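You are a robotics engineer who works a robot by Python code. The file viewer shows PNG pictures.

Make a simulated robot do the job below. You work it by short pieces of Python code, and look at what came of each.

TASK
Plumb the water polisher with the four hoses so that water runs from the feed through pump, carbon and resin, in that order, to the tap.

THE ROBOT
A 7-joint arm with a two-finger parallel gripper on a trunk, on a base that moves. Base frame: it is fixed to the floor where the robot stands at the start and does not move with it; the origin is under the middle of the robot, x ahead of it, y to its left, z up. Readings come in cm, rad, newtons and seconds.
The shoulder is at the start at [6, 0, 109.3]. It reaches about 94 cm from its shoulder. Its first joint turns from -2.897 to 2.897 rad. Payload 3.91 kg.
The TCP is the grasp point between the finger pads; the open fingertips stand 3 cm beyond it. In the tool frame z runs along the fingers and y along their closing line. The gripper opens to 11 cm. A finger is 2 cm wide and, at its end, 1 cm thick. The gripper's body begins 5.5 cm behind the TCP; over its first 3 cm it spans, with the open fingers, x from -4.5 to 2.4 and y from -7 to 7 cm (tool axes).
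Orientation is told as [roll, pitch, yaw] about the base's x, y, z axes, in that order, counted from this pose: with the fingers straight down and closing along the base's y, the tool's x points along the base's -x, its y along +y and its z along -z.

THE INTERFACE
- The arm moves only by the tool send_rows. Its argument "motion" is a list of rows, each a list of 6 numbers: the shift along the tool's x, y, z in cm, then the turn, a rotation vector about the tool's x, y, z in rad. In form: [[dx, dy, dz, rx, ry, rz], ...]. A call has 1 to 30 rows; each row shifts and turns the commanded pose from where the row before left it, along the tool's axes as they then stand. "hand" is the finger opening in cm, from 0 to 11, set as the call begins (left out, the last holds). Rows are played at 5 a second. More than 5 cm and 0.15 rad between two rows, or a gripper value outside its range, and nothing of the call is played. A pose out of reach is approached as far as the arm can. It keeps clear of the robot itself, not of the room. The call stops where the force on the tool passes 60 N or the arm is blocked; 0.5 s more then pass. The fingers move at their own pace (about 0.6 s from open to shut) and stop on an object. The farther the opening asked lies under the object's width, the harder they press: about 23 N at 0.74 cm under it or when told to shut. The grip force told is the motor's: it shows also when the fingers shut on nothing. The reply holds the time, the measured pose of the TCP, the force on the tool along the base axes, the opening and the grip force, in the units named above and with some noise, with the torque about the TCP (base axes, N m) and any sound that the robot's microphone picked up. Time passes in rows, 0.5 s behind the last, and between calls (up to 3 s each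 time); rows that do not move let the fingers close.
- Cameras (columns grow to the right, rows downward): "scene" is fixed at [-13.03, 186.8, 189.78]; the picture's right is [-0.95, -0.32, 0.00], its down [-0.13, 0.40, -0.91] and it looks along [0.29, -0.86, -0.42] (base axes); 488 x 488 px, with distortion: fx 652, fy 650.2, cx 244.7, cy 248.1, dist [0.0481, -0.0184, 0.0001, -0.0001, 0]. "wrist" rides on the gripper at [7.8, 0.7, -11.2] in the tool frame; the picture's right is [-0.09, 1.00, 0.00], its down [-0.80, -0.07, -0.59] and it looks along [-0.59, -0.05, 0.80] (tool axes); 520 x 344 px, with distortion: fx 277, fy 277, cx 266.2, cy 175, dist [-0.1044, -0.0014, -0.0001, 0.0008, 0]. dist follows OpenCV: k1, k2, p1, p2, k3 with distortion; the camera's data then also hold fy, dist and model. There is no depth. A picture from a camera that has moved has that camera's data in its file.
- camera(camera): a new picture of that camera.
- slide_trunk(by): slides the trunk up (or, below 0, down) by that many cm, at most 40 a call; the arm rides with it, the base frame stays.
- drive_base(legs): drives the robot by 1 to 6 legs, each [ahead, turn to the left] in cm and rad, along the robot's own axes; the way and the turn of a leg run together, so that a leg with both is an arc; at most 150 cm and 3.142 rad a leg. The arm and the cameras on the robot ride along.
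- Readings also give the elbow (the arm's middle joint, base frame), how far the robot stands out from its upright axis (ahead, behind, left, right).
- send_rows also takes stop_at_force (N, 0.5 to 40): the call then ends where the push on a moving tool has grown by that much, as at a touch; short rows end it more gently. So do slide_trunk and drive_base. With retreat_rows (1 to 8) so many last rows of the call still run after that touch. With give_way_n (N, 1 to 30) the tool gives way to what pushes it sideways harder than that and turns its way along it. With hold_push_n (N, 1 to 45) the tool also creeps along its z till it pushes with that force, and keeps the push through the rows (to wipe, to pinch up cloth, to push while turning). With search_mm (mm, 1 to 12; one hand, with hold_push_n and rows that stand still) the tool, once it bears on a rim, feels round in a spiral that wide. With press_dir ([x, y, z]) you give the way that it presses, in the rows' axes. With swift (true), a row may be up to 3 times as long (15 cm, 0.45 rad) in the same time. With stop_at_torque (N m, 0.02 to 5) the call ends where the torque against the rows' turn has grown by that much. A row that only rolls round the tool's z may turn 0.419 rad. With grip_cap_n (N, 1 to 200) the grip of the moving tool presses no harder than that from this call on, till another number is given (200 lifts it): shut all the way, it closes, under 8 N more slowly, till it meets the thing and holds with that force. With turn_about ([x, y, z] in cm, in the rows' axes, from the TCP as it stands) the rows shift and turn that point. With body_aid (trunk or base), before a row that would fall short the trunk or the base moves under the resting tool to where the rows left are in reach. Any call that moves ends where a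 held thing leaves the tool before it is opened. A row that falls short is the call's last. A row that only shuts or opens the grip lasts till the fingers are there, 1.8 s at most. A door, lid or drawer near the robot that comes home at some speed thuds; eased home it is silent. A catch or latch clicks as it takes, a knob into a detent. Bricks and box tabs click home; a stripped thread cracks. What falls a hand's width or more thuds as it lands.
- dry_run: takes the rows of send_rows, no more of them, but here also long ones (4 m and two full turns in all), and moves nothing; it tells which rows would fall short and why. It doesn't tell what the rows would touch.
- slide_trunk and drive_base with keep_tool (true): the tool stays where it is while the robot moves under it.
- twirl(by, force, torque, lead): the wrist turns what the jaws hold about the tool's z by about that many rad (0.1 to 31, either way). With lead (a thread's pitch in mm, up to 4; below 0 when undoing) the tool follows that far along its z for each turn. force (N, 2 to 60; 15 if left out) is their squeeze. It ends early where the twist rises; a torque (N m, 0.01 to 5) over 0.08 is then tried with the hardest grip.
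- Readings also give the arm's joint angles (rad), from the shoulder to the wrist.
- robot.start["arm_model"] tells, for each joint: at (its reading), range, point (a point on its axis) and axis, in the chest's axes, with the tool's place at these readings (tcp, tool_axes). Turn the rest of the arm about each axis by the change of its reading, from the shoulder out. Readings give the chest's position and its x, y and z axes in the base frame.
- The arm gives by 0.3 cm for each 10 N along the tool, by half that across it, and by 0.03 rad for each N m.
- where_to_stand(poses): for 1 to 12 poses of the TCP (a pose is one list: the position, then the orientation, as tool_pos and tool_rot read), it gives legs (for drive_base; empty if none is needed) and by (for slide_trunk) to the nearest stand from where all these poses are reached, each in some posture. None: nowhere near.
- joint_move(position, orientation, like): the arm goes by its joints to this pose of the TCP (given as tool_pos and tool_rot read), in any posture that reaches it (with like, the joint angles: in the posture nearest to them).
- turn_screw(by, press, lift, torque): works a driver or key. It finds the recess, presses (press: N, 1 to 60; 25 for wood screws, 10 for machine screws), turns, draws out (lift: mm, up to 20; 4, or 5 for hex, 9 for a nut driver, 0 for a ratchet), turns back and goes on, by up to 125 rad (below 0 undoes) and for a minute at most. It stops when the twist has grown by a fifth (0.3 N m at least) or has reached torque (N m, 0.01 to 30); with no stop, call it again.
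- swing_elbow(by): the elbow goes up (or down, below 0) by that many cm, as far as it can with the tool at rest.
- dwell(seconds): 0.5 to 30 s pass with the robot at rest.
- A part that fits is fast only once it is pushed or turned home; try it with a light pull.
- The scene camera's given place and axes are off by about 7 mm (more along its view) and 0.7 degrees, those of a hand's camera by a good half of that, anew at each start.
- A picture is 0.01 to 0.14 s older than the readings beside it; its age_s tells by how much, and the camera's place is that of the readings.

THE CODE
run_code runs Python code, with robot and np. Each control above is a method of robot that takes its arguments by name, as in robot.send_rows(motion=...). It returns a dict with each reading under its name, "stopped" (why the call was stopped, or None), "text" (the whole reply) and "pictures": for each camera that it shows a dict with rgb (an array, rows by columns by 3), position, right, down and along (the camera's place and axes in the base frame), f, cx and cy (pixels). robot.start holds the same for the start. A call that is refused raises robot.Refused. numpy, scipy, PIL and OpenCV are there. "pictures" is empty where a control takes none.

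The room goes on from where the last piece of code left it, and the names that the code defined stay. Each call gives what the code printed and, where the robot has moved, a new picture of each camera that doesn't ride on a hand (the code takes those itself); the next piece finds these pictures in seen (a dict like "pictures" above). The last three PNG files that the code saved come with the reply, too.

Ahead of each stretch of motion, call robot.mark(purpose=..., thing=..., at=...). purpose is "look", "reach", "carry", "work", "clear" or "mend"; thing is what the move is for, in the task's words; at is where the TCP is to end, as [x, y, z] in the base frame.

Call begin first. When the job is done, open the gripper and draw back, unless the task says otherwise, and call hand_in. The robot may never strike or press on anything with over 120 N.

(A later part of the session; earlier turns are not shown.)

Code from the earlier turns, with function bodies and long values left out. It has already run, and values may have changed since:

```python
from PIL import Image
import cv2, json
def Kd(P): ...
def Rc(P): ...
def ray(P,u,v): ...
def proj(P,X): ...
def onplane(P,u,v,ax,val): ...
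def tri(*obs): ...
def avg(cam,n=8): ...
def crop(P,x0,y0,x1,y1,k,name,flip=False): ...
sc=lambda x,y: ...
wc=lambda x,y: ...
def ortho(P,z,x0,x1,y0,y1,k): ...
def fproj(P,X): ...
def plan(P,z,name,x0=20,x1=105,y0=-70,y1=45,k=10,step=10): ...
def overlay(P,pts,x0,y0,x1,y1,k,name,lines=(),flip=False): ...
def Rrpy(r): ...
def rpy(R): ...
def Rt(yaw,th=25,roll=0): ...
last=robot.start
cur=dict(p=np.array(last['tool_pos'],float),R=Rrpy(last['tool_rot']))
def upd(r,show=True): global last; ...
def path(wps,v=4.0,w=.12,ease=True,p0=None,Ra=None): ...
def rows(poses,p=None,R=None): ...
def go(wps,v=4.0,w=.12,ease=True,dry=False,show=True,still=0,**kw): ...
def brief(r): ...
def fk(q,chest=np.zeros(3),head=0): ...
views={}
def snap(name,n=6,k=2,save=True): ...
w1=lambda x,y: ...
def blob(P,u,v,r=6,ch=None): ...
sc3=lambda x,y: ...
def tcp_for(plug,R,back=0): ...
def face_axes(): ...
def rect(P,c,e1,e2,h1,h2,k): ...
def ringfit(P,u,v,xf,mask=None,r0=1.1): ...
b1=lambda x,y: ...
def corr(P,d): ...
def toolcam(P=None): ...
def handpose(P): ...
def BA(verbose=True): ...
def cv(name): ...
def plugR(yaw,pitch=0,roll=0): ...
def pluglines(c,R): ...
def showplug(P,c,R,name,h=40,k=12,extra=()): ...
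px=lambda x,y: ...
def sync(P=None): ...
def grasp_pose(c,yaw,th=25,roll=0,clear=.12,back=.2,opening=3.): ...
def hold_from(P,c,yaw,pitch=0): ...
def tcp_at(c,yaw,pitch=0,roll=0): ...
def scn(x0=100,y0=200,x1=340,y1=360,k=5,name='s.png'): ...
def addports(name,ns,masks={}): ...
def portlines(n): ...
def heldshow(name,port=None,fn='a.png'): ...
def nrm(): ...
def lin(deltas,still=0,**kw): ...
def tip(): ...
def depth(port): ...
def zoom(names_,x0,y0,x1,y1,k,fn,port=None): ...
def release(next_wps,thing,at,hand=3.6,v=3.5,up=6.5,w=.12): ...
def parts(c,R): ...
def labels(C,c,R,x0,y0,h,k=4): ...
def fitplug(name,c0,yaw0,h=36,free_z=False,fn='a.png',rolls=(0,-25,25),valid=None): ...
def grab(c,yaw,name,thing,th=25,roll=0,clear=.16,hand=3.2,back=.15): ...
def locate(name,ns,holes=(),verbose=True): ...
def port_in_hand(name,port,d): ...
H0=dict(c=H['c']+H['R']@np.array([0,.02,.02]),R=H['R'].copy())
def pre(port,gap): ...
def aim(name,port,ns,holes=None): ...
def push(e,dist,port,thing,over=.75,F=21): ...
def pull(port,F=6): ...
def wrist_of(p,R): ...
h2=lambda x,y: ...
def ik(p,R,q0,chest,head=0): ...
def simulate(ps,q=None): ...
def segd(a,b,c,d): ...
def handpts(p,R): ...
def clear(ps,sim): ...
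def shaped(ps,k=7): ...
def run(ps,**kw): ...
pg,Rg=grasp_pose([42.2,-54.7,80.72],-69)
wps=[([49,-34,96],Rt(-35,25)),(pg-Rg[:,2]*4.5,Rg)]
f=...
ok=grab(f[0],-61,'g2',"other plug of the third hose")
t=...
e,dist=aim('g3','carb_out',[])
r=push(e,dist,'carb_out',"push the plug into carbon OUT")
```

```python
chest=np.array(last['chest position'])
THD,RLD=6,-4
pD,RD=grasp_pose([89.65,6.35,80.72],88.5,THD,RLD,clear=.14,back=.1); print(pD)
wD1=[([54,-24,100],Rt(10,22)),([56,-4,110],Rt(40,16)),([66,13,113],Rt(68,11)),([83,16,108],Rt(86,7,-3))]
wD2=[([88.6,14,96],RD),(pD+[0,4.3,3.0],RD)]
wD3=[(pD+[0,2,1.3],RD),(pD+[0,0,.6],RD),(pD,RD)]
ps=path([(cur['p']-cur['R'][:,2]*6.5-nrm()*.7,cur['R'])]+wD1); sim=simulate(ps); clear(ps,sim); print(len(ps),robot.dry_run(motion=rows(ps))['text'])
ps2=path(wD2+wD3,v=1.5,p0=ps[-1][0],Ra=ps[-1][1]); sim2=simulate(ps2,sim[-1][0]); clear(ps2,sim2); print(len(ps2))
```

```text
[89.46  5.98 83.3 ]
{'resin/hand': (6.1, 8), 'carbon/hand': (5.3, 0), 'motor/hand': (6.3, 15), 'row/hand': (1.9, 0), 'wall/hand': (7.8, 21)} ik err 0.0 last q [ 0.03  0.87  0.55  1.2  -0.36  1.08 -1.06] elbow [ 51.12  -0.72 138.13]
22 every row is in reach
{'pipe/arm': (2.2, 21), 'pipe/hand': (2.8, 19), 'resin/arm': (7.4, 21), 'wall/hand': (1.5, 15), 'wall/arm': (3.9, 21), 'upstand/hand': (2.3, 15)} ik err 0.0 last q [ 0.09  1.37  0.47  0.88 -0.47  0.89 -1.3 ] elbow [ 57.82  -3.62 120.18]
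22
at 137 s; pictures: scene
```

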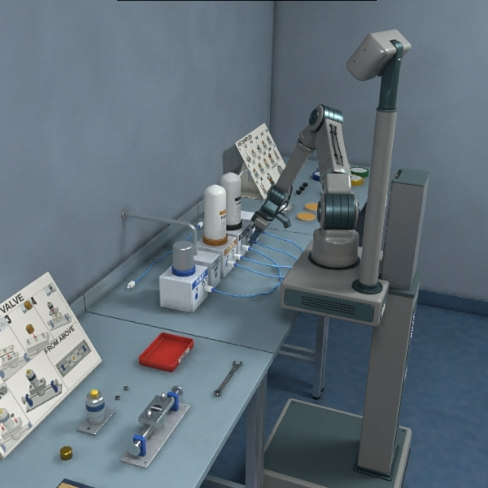

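```python
release(wD1,"left plug of the fourth hose, by the wall",pD,v=4,hand=3.2)
chest=np.array(last['chest position'])
ps2=path(wD2+wD3,v=1.5); clear(ps2,simulate(ps2))
ps=path(wD2,v=2.8); t=robot.dry_run(motion=rows(ps))['text']; print(t)
if 'every row' in t and last['elbow'][1]>-5:
    go(wD2,v=2.8)
    P=snap('h1',k=2); sync(P); f=fitplug('h1',[89.65,6.35,80.75],88.5,rolls=(0,))
    Sx=scn(90,130,300,340,5)
```

```text
{'stopped': None, 'time': 143.7, 'tool_pos': [82.8, 15.74, 107.82], 'tool_rot': [-0.046, -0.12, 1.505], 'wrist_force': [-0.3, 0.2, 0.4], 'moment': [-0.01, -0.01, -0.02], 'gripper_width': 3.21, 'grasp_force': 0.1, 'joint angles': [0.033, 0.867, 0.55, 1.201, -0.356, 1.087, -1.058], 'elbow': [50.91, -0.41, 138.16], "joints allow a turn about the tool's z of": [4.712, -2.269], 'trunk travel left (down, up)': [-60.5, 0.5], 'robot x, y, heading': [14.12, -0.17, -0.039], 'chest position': [14.09, -0.22, 116.05]}
  aim [ 83.  16. 108.] got [ 82.87  15.92 108.  ]
{'pipe/arm': (2.2, 21), 'pipe/hand': (2.8, 19), 'resin/arm': (7.4, 21), 'wall/hand': (1.5, 15), 'wall/arm': (3.9, 21), 'upstand/hand': (2.3, 15)} ik err 0.0 last q [ 0.09  1.37  0.47  0.89 -0.47  0.89 -1.3 ] elbow [ 57.9   -3.61 120.33]
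every row is in reach
{'stopped': None, 'time': 146.2, 'tool_pos': [89.54, 10.44, 86.19], 'tool_rot': [-0.071, -0.112, 1.547], 'wrist_force': [0.1, 0.5, 0.0], 'moment': [0.0, -0.01, 0.01], 'gripper_width': 3.21, 'grasp_force': 0.0, 'joint angles': [0.023, 1.33, 0.466, 0.88, -0.438, 0.922, -1.243], 'elbow': [57.56, -0.95, 121.81], "joints allow a turn about the tool's z of": [4.712, -1.92], 'trunk travel left (down, up)': [-60.5, 0.5], 'robot x, y, heading': [14.12, -0.17, -0.039], 'chest position': [14.1, -0.22, 116.05]}
  aim [89.46 10.28 86.3 ] err [ 0.08  0.16 -0.11] rot err [ 0.43 -0.05 -0.29]
plug [89.65  6.11 80.82] yaw roll pitch [88.48 -2.4   2.89] cost 128.7
at 146 s; pictures: scene, w.png, a.png, s.png
```

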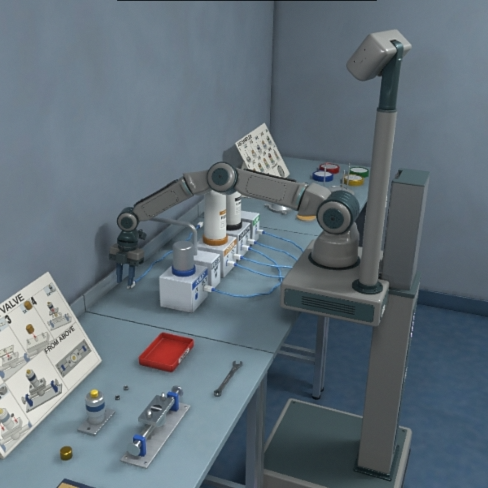

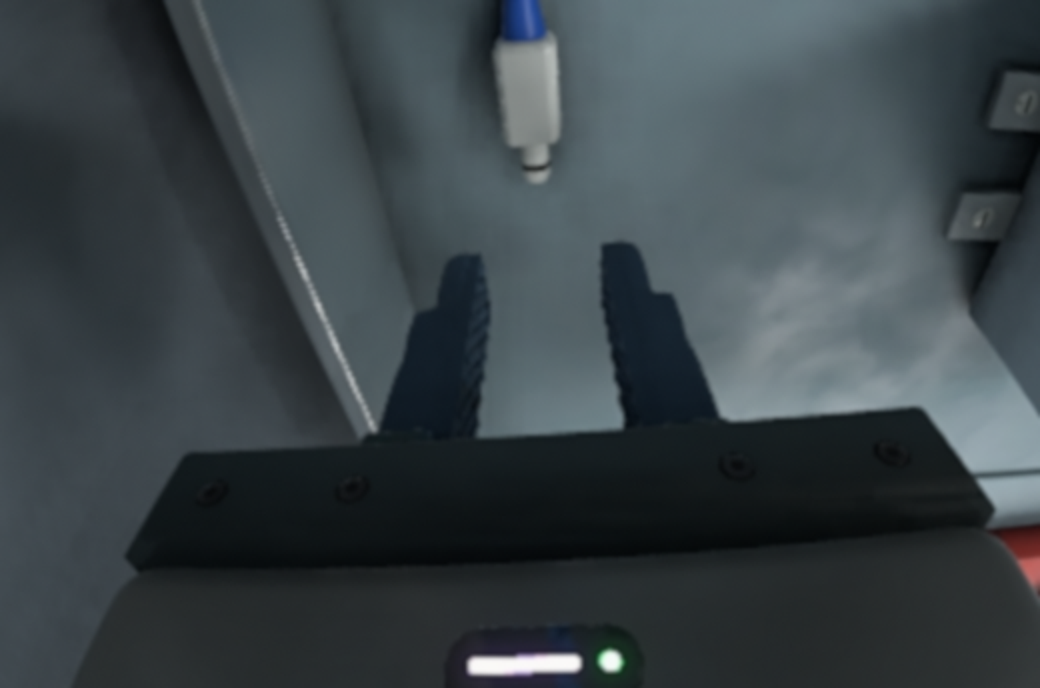

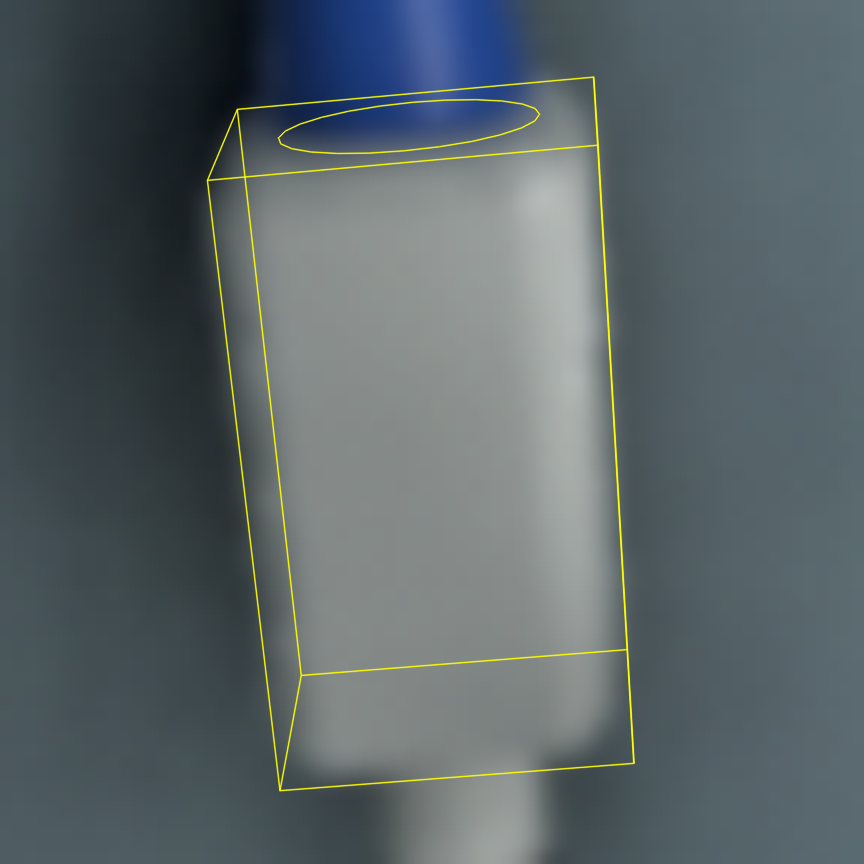

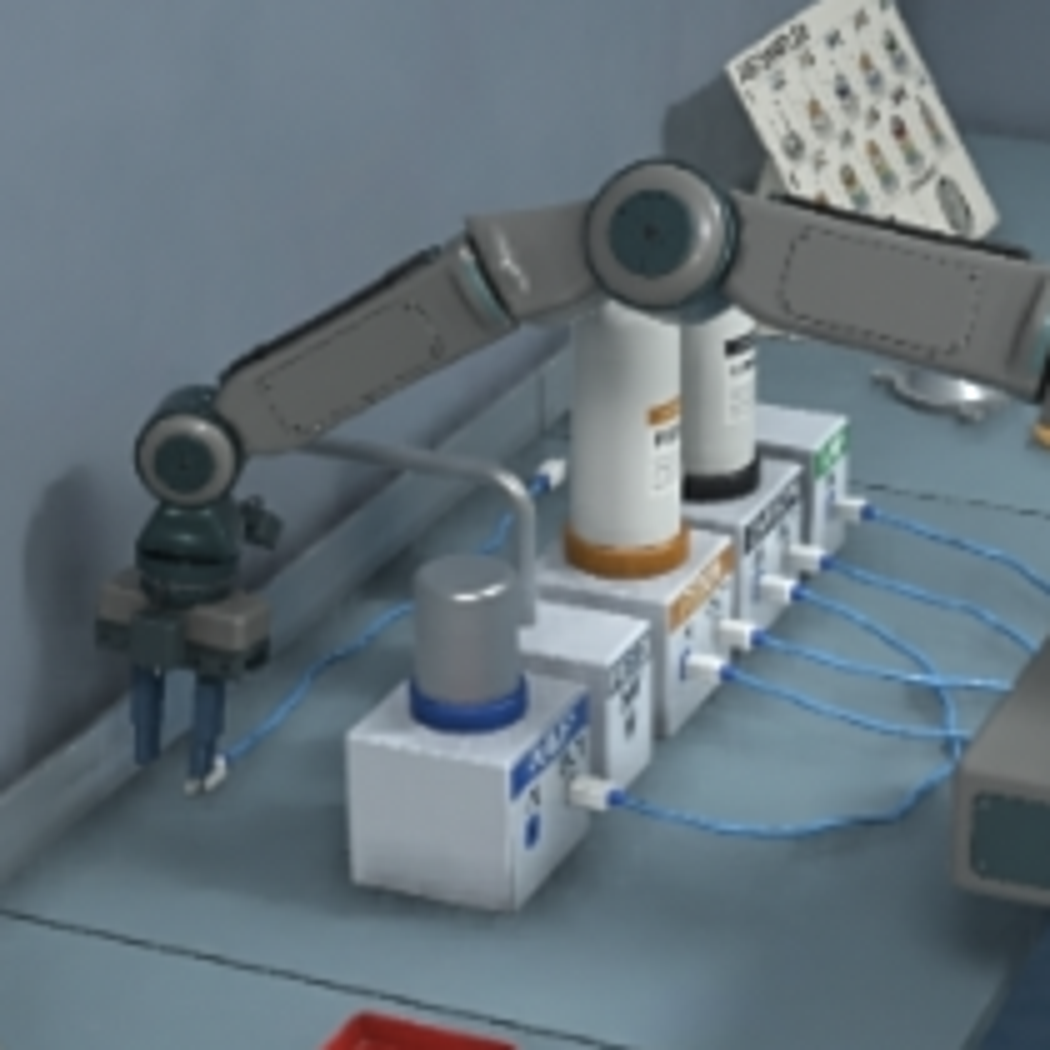

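```python
sync(views['h1'])
pD,RD=grasp_pose([89.65,6.1,80.72],88.5,THD,RLD,clear=.14,back=.2,opening=3.2); print(pD)
wD3=[(pD+[0,2,1.2],RD),(pD+[0,0.1,.5],RD),(pD,RD)]
ps=path(wD3,v=1.0); clear(ps,simulate(ps))
robot.mark(purpose="reach",thing="left plug of the fourth hose, by the wall",at=pD.tolist())
r=go(wD3,v=1.0,stop_at_force=4); sync()
if not r['stopped']:
    r=robot.send_rows(motion=[[0]*6],hand=0); upd(r,False); brief(r)
P=snap('h2',n=10,k=2); sync(P)
H=hold_from(P,[89.65,6.1,80.73],88.5); H['R']=RD.T@plugR(88.5,0,RLD); print(H)
heldshow('h2')
```

```text
[89.46  5.63 83.3 ]
{'pipe/arm': (1.8, 7), 'pipe/hand': (2.8, 4), 'resin/arm': (7.3, 7), 'wall/hand': (1.5, 0), 'wall/arm': (3.9, 7), 'upstand/hand': (2.3, 0)} ik err 0.0 last q [ 0.09  1.37  0.46  0.89 -0.45  0.88 -1.31] elbow [ 57.88  -3.68 120.43]
{'stopped': None, 'time': 149.0, 'tool_pos': [89.6, 5.49, 83.55], 'tool_rot': [-0.077, -0.104, 1.558], 'wrist_force': [-0.1, -0.1, -0.2], 'moment': [0.03, 0.0, 0.0], 'gripper_width': 3.21, 'grasp_force': 0.1, 'joint angles': [0.091, 1.365, 0.457, 0.888, -0.449, 0.883, -1.318], 'elbow': [57.51, -3.61, 120.55], "joints allow a turn about the tool's z of": [4.887, -1.92], 'trunk travel left (down, up)': [-60.5, 0.5], 'robot x, y, heading': [14.12, -0.17, -0.039], 'chest position': [14.08, -0.22, 116.05]}
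  aim [89.46  5.63 83.3 ] err [ 0.14 -0.14  0.25] rot err [-0.03 -0.39  0.31]
{'stopped': None, 'time': 150.2, 'tool_pos': [89.64, 5.49, 83.56], 'tool_rot': [-0.073, -0.103, 1.558], 'wrist_force': [-0.5, -0.7, 1.6], 'mean force': [-0.25, -0.28, 0.73], 'moment': [0.0, 0.08, 0.02], 'gripper_width': 1.52, 'grasp_force': 22.6, 'joint angles': [0.089, 1.368, 0.457, 0.878, -0.447, 0.892, -1.319], 'elbow': [57.86, -3.64, 120.36], "joints allow a turn about the tool's z of": [4.887, -1.92], 'trunk travel left (down, up)': [-60.5, 0.5], 'robot x, y, heading': [14.11, -0.17, -0.039], 'chest position': [14.04, -0.22, 116.06]}
{'c': array([-0.33,  0.  ,  2.87]), 'R': array([[-0.99, -0.  , -0.1 ],
       [-0.  ,  1.  , -0.  ],
       [ 0.1 , -0.  , -0.99]])}
plug centre [89.74  6.1  80.74] tip [89.79  8.65 80.73] axis [ 0.02  1.   -0.  ]
at 150 s; pictures: scene, w.png, a.png
```

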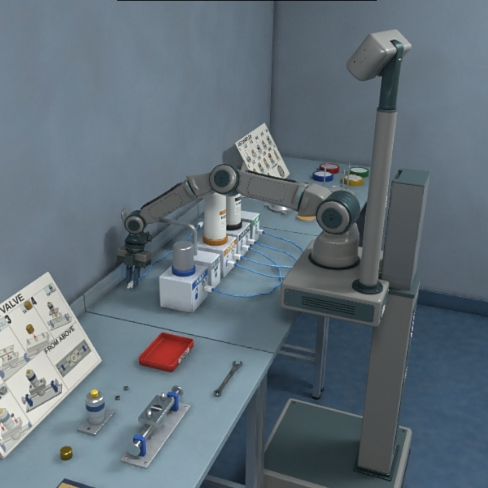

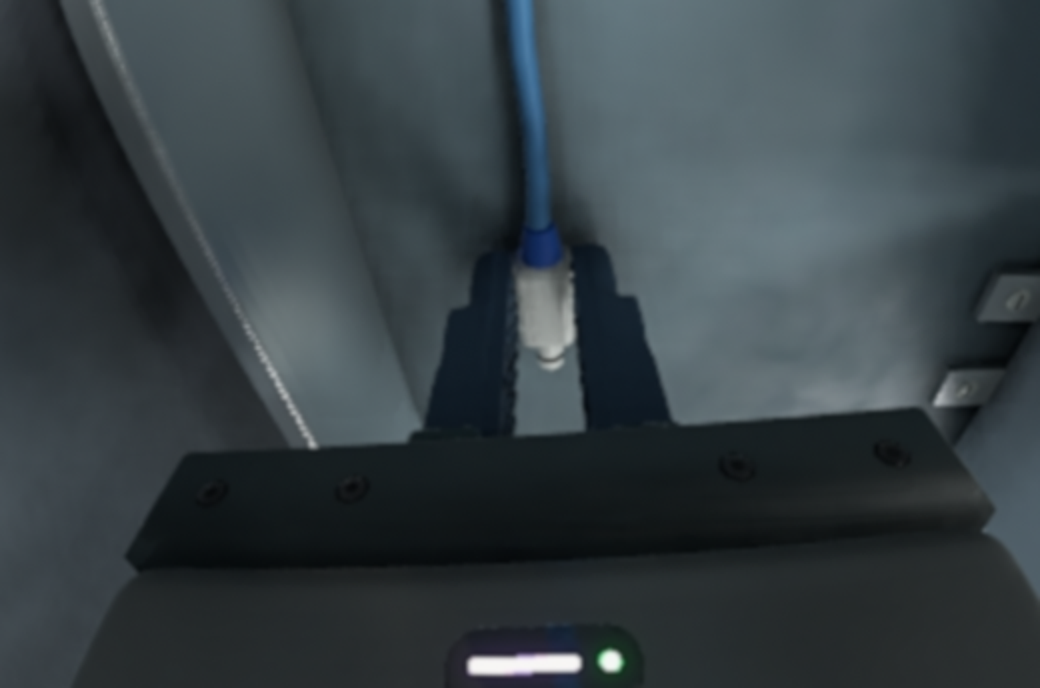

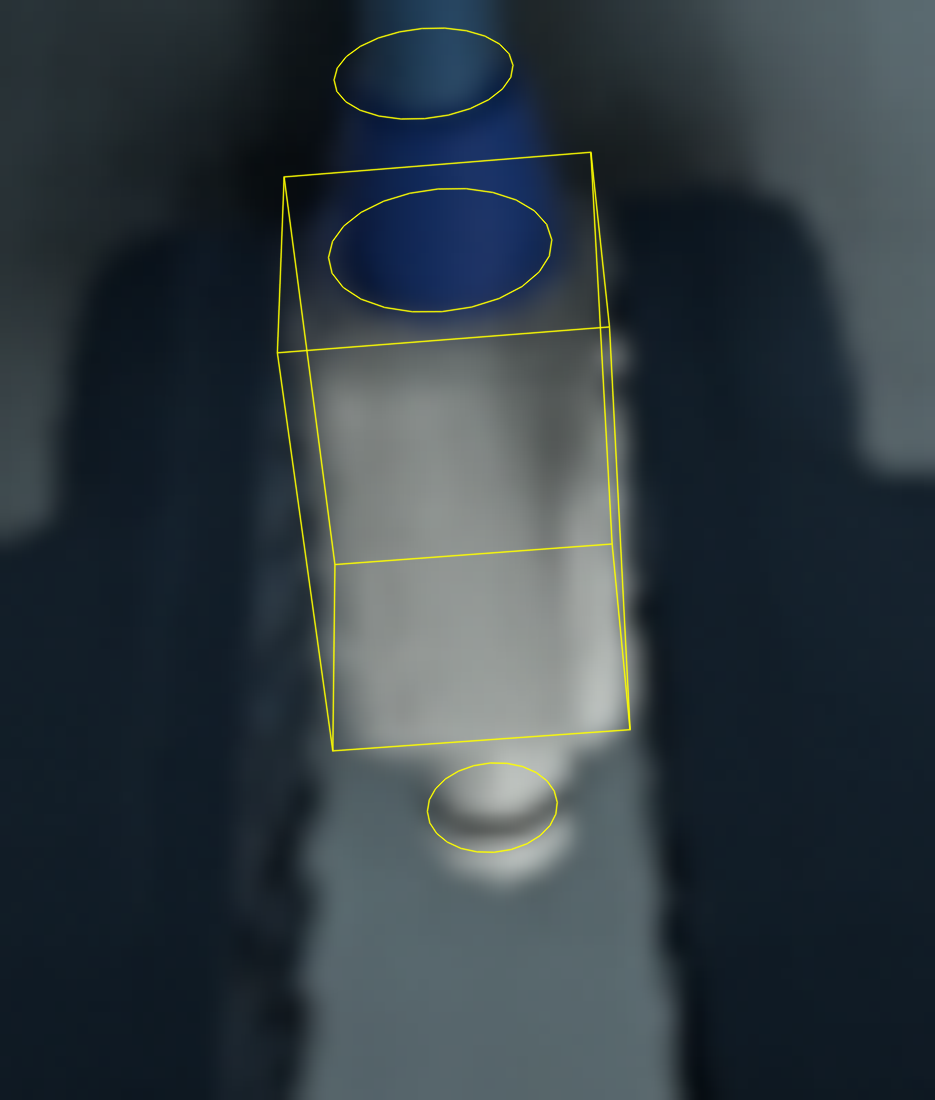

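```python
H['c']=H['c']+H['R']@np.array([.1,0,.05])
robot.mark(purpose="carry",thing="fourth hose, out from behind the modules to feed OUT",at=pre('feed_out',-1.1)[0].tolist())
wa=[tcp_at([89.5,9,81.8],88.5,0,RLD),tcp_at([88.7,14.5,83.5],89,0,RLD),tcp_at([86,27,92],90,6,-2),tcp_at([82,36,106],90,12),tcp_at([76,38,123],88,15)]
wb=[tcp_at([71,38,133],86,15),tcp_at([64,37,141],75,14),tcp_at([57.5,31,142],35,10),tcp_at([55,22.5,141.5],-28,8)]
ps=path(wa,v=3.2); clear(ps,simulate(ps)); t=robot.dry_run(motion=rows(ps))['text']; print(len(ps),t)
t2=robot.dry_run(motion=rows(path(wa+wb,v=7,w=.3)))['text']; print(t2)
if 'every row' in t and 'every row' in t2:
    go(wa,v=3.2); sync()
    Sx=scn(40,110,300,370,4)
```

```text
{'pipe/arm': (3.1, 0), 'pipe/hand': (3.0, 0), 'row/hand': (7.4, 4), 'wall/hand': (1.5, 0), 'wall/arm': (3.9, 0), 'upstand/hand': (2.3, 0)} ik err 0.0 last q [-0.24  0.79  0.69  0.89 -0.2   1.34 -0.85] elbow [ 48.15   7.67 140.65]
21 every row is in reach
every row is in reach
{'stopped': None, 'time': 154.7, 'tool_pos': [76.09, 36.75, 125.37], 'tool_rot': [0.001, -0.361, 1.532], 'wrist_force': [-0.2, -0.5, 0.3], 'moment': [0.0, 0.02, 0.0], 'gripper_width': 1.52, 'grasp_force': 23.0, 'joint angles': [-0.248, 0.805, 0.684, 0.862, -0.204, 1.354, -0.846], 'elbow': [48.45, 8.13, 140.14], "joints allow a turn about the tool's z of": [4.189, -2.269], 'trunk travel left (down, up)': [-60.5, 0.5], 'robot x, y, heading': [14.12, -0.17, -0.039], 'chest position': [13.95, -0.18, 115.96]}
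  aim [ 75.95  36.58 125.49] err [ 0.14  0.17 -0.12] rot err [-0.31  0.07 -0.2 ]
at 155 s; pictures: scene, s.png
```

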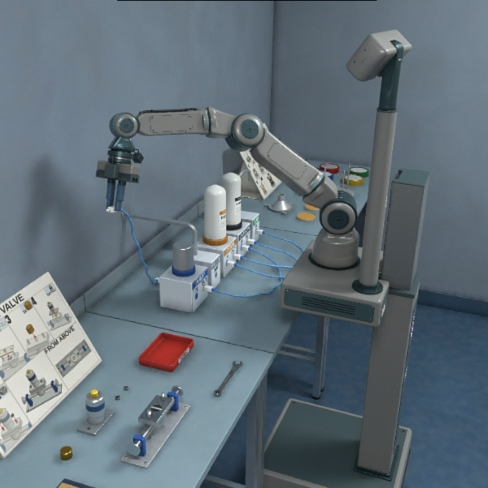

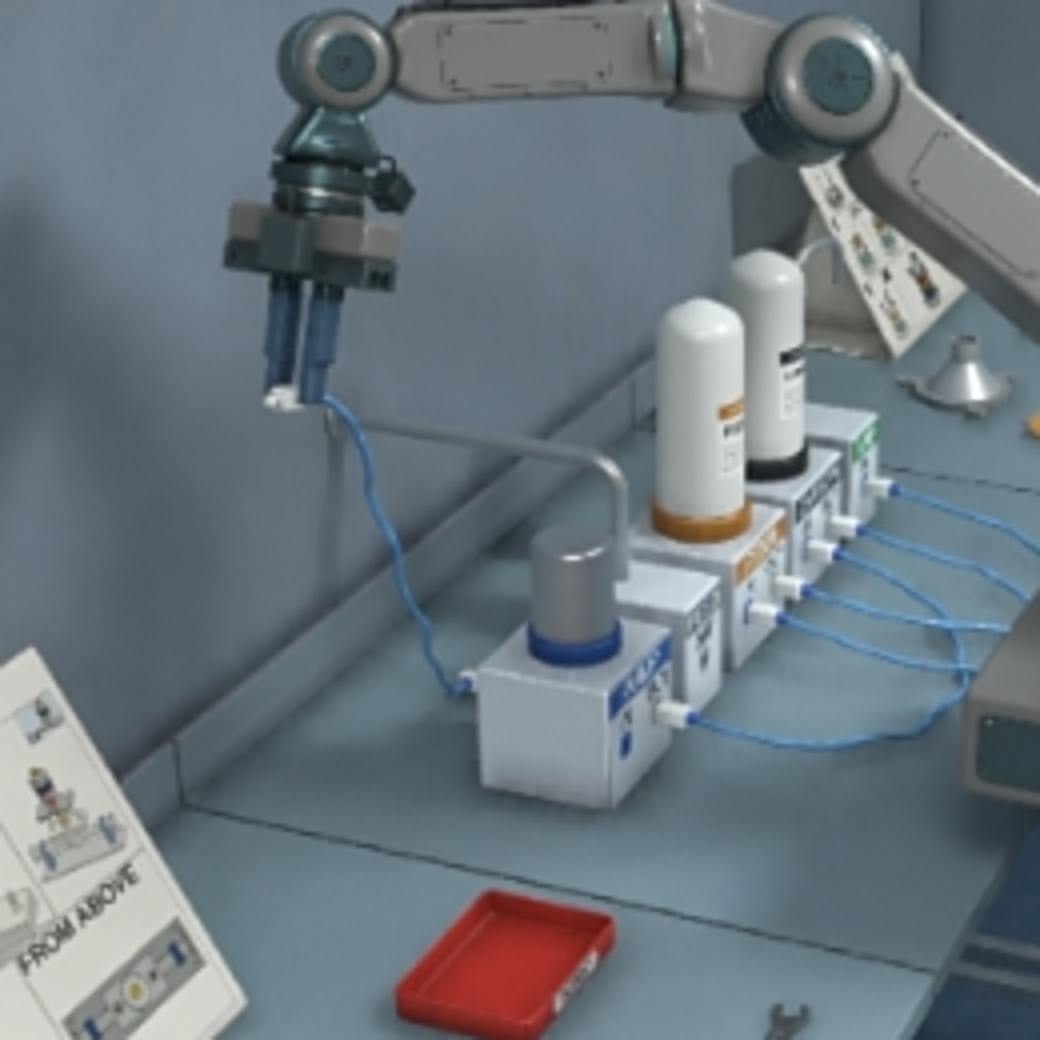

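```python
wb=[tcp_at([73,36.5,132],86,17),tcp_at([68.5,35,140.5],80,18),tcp_at([60,31,143],45,13),tcp_at([55,22.5,142],-28,8)]
ps=shaped(path(wb,v=2.2,w=.11,ease=False),k=6); t=robot.dry_run(motion=rows(ps[::2]))['text']; print(len(ps),t)
if 'every row' in t:
    run(ps)
    ims=[]
    for i in range(8):
        Q=robot.camera(camera="scene")['pictures']['scene']; ims.append(cv2.resize(Q['rgb'][260:375,185:280],None,fx=4,fy=4,interpolation=cv2.INTER_CUBIC))
    Image.fromarray(np.vstack([np.hstack(ims[:4]),np.hstack(ims[4:])])).save('a.png')
    print((fproj(Sx,[[47,26,80],[47,26,84]])-[185,260])*4)
```

```text
32 every row is in reach
32 rows
{'stopped': None, 'time': 161.9, 'tool_pos': [54.06, 22.97, 144.45], 'tool_rot': [0.007, -0.244, -0.485], 'wrist_force': [0.2, 0.1, -0.3], 'moment': [-0.02, -0.05, 0.03], 'gripper_width': 1.52, 'grasp_force': 23.2, 'joint angles': [-0.271, 0.054, 0.511, 1.323, -0.255, 1.676, 1.187], 'elbow': [24.72, 2.33, 153.51], "joints allow a turn about the tool's z of": [1.745, -4.189], 'trunk travel left (down, up)': [-60.5, 0.5], 'robot x, y, heading': [14.12, -0.17, -0.039], 'chest position': [13.98, -0.16, 115.96]}
  aim [ 54.02  23.02 144.65] got [ 54.18  22.86 144.46]
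[[161.53 307.39]
 [161.37 263.03]]
at 162 s; pictures: scene, a.png
```

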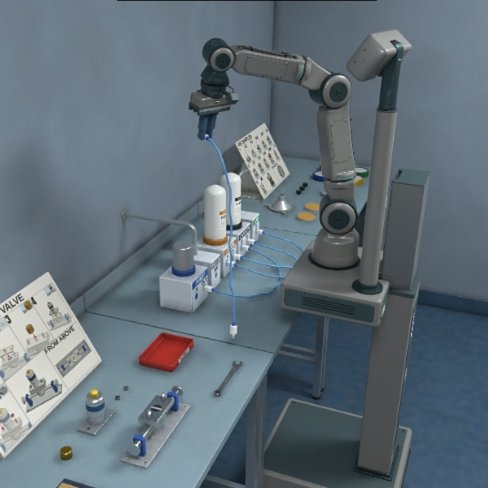

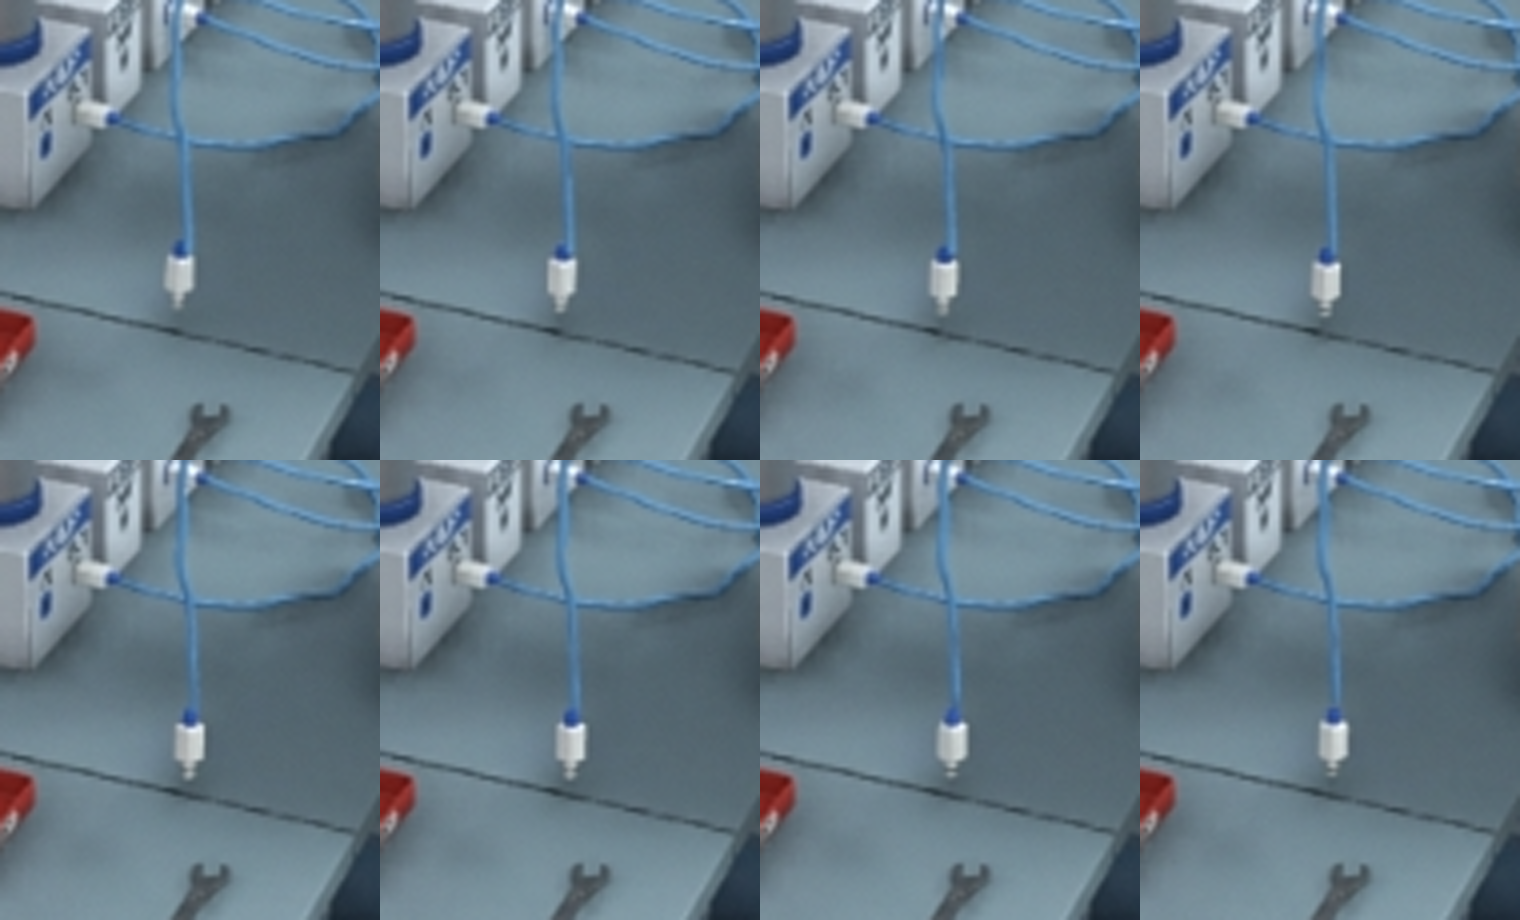

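```python
sync()
wc_=[tcp_at([56,20.5,137],-28,7),tcp_at([56.3,18,131],-27,6),tcp_at([56,12,122],-24,4),tcp_at([55.5,5.5,111],-18,2)]
wd_=[tcp_at([55.5,0,100],-11,1),tcp_at([56.3,-3.2,90.5],-4),pre('feed_out',1.6)]
ps=path(wc_+wd_,v=2.8); clear(ps,simulate(ps)); t=robot.dry_run(motion=rows(ps))['text']; print(len(ps),t)
if 'every row' in t:
    go(wc_,v=2.8); sync()
    Sx=scn(140,190,320,400,5); plan(Sx,80.7,'p.png',y0=-45,y1=60,x1=85)
```

```text
{'motor/hand': (7.8, 24), 'row/hand': (2.8, 24), 'row/arm': (6.6, 24)} ik err 0.0 last q [ 0.06  0.71  0.01  2.34 -0.33 -0.01  0.26] elbow [ 47.58  -3.05 142.44]
25 every row is in reach
{'stopped': None, 'time': 169.7, 'tool_pos': [54.42, 5.67, 113.8], 'tool_rot': [-0.003, -0.137, -0.315], 'wrist_force': [0.5, 0.4, 0.3], 'moment': [0.02, 0.0, 0.01], 'gripper_width': 1.52, 'grasp_force': 22.8, 'joint angles': [-0.038, -0.005, 0.218, 2.285, -0.105, 0.749, 0.606], 'elbow': [23.56, 0.26, 153.97], "joints allow a turn about the tool's z of": [2.269, -3.491], 'trunk travel left (down, up)': [-60.5, 0.5], 'robot x, y, heading': [14.12, -0.17, -0.039], 'chest position': [13.96, -0.17, 115.96]}
  aim [ 54.72   5.75 113.75] err [-0.3  -0.08  0.05] rot err [-0.12  0.2  -0.07]
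at 170 s; pictures: scene, s.png, p.png
```

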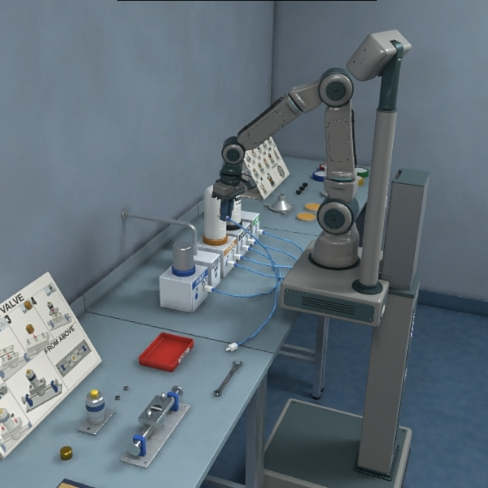

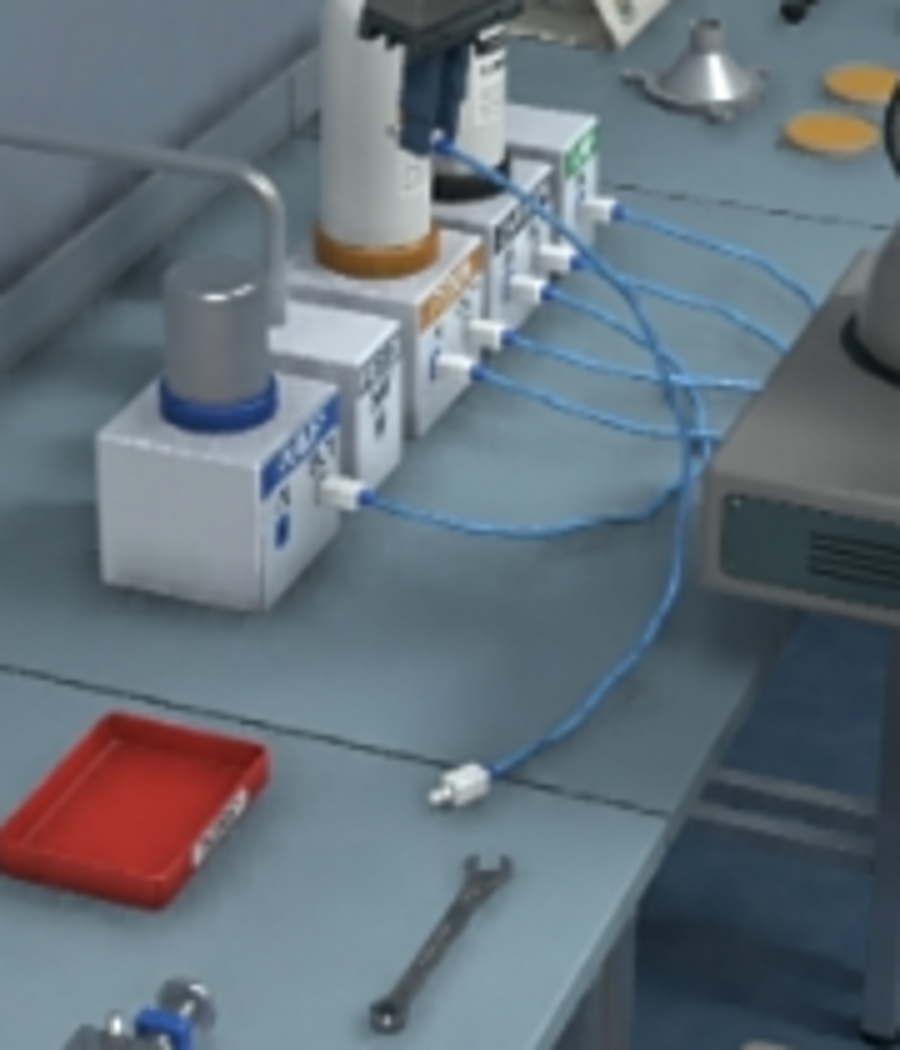

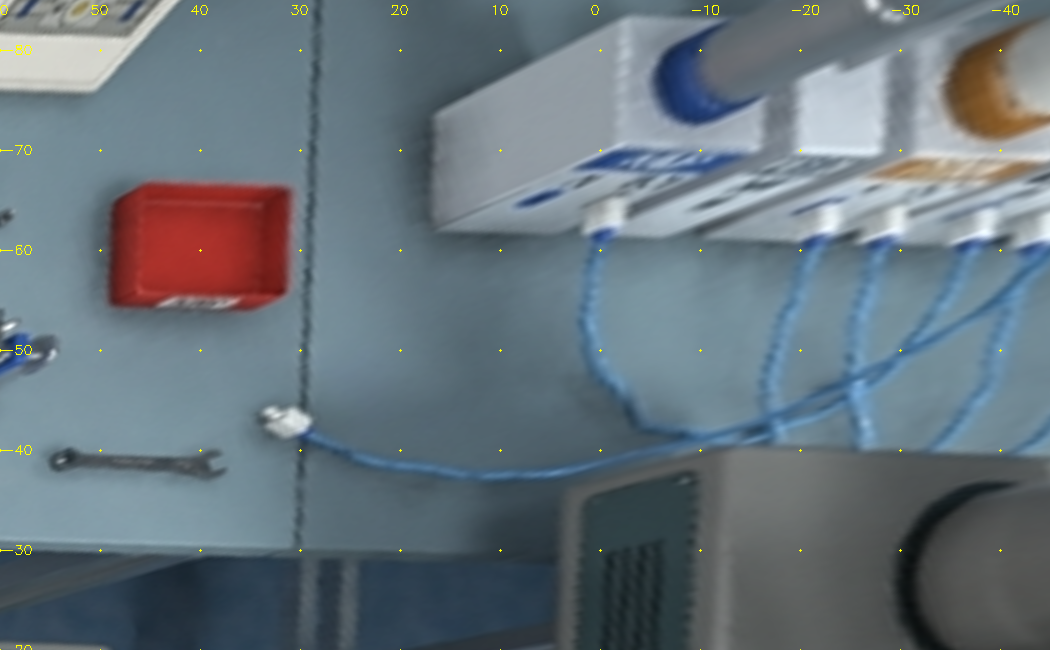

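```python
wd_=[tcp_at([56,-1,102],-10,1),tcp_at([56.6,-3.5,91],-3),pre('feed_out',1.6)]
go(wd_,v=2.8)
P=snap('h3',n=12,k=2); sync(P)
heldshow('h3','feed_out')
Sx=scn(140,190,320,400,5)
```

```text
{'stopped': None, 'time': 172.5, 'tool_pos': [56.76, -3.74, 87.66], 'tool_rot': [0.0, -0.107, -0.033], 'wrist_force': [-0.1, -0.3, 0.2], 'moment': [-0.03, -0.04, -0.01], 'gripper_width': 1.51, 'grasp_force': 22.8, 'joint angles': [0.061, 0.705, 0.007, 2.334, -0.293, -0.003, 0.232], 'elbow': [47.32, -3.24, 142.66], "joints allow a turn about the tool's z of": [5.934, -5.76], 'trunk travel left (down, up)': [-60.5, 0.5], 'robot x, y, heading': [14.11, -0.17, -0.039], 'chest position': [13.9, -0.2, 116.14]}
  aim [56.77 -3.62 87.56] err [-0.01 -0.12  0.1 ] rot err [-0.   -0.13 -0.43]
plug centre [57.58 -3.67 84.9 ] tip [60.13 -3.75 84.9 ] axis [ 1.   -0.03 -0.  ]
at 172 s; pictures: scene, w.png, a.png, s.png
```

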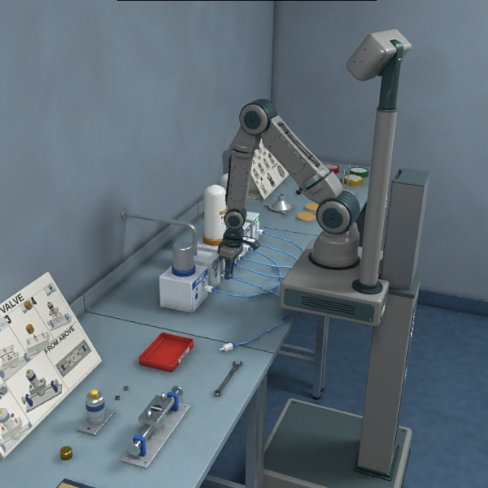

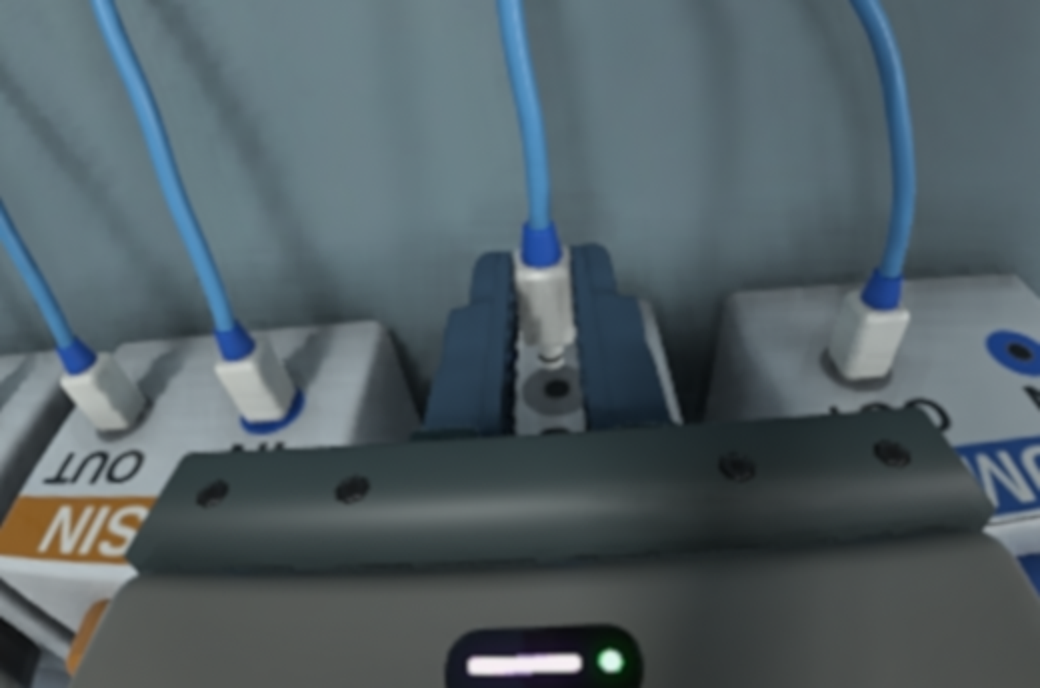

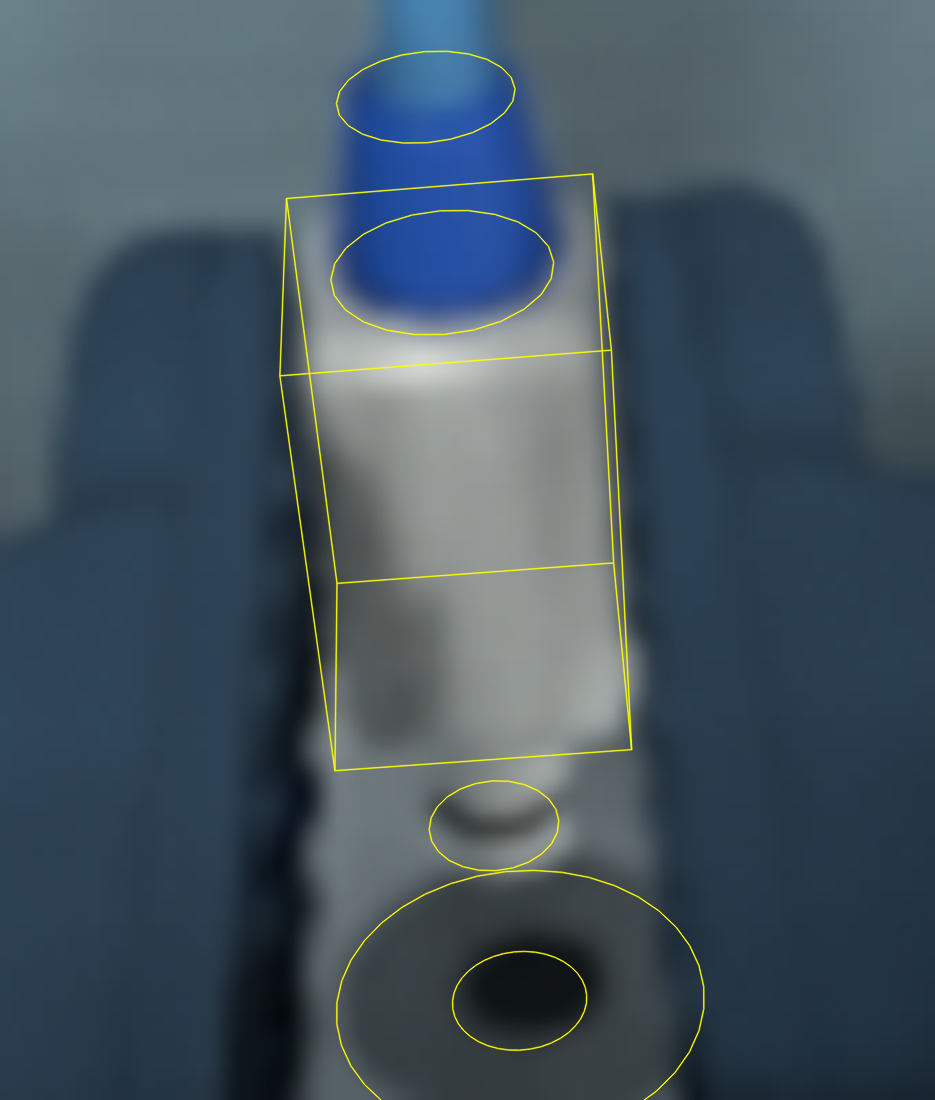

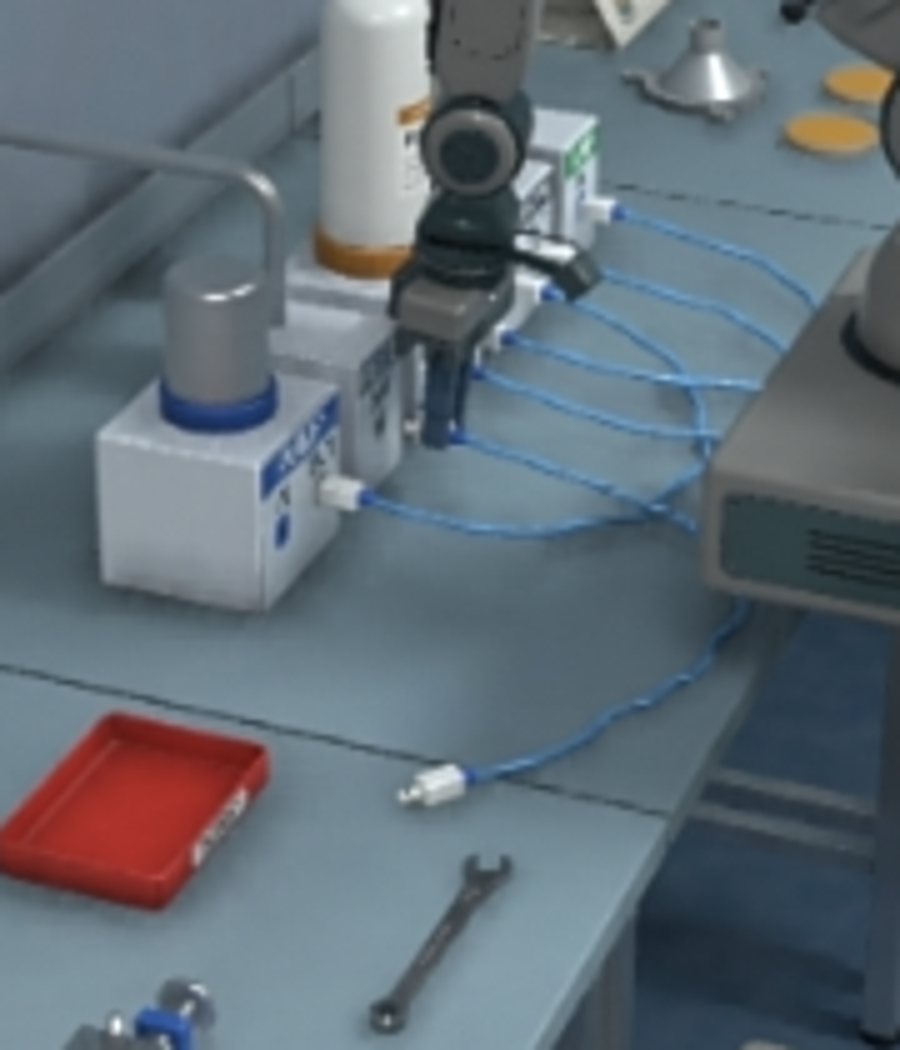

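```python
H['c']=H['c']+H['R']@np.array([-.07,.05,-.02])
e,dist=aim('h3','feed_out',[])
print('tcp after side correction',cur['p']+e)
e[2]=(e[2]-.07)/2
r=push(e,dist,'feed_out',"push the plug into feed OUT",over=.75,F=20)
P=snap('h4',n=8,k=2); heldshow('h4','feed_out')
```

```text
cam shift [ 0.06 -0.08  0.06] res px [-0.07  0.09]
  port in plug frame [ 4.19  0.08 -0.16] side error [ 0.    0.08 -0.16] to seat 2.62 axis [ 1.   -0.03 -0.  ]
tcp after side correction [56.86 -3.58 87.52]
{'stopped': None, 'time': 175.5, 'tool_pos': [59.61, -3.67, 87.7], 'tool_rot': [-0.003, -0.093, -0.031], 'wrist_force': [-15.6, 0.6, 4.6], 'moment': [-0.04, 0.21, 0.02], 'gripper_width': 1.51, 'grasp_force': 22.7, 'heard': 'snap'}
  tip depth 0.81 side -0.02 up 0.06
plug centre [60.03 -3.71 84.88] tip [62.58 -3.79 84.85] axis [ 1.   -0.03 -0.01]
at 176 s; pictures: scene, w.png, a.png
```

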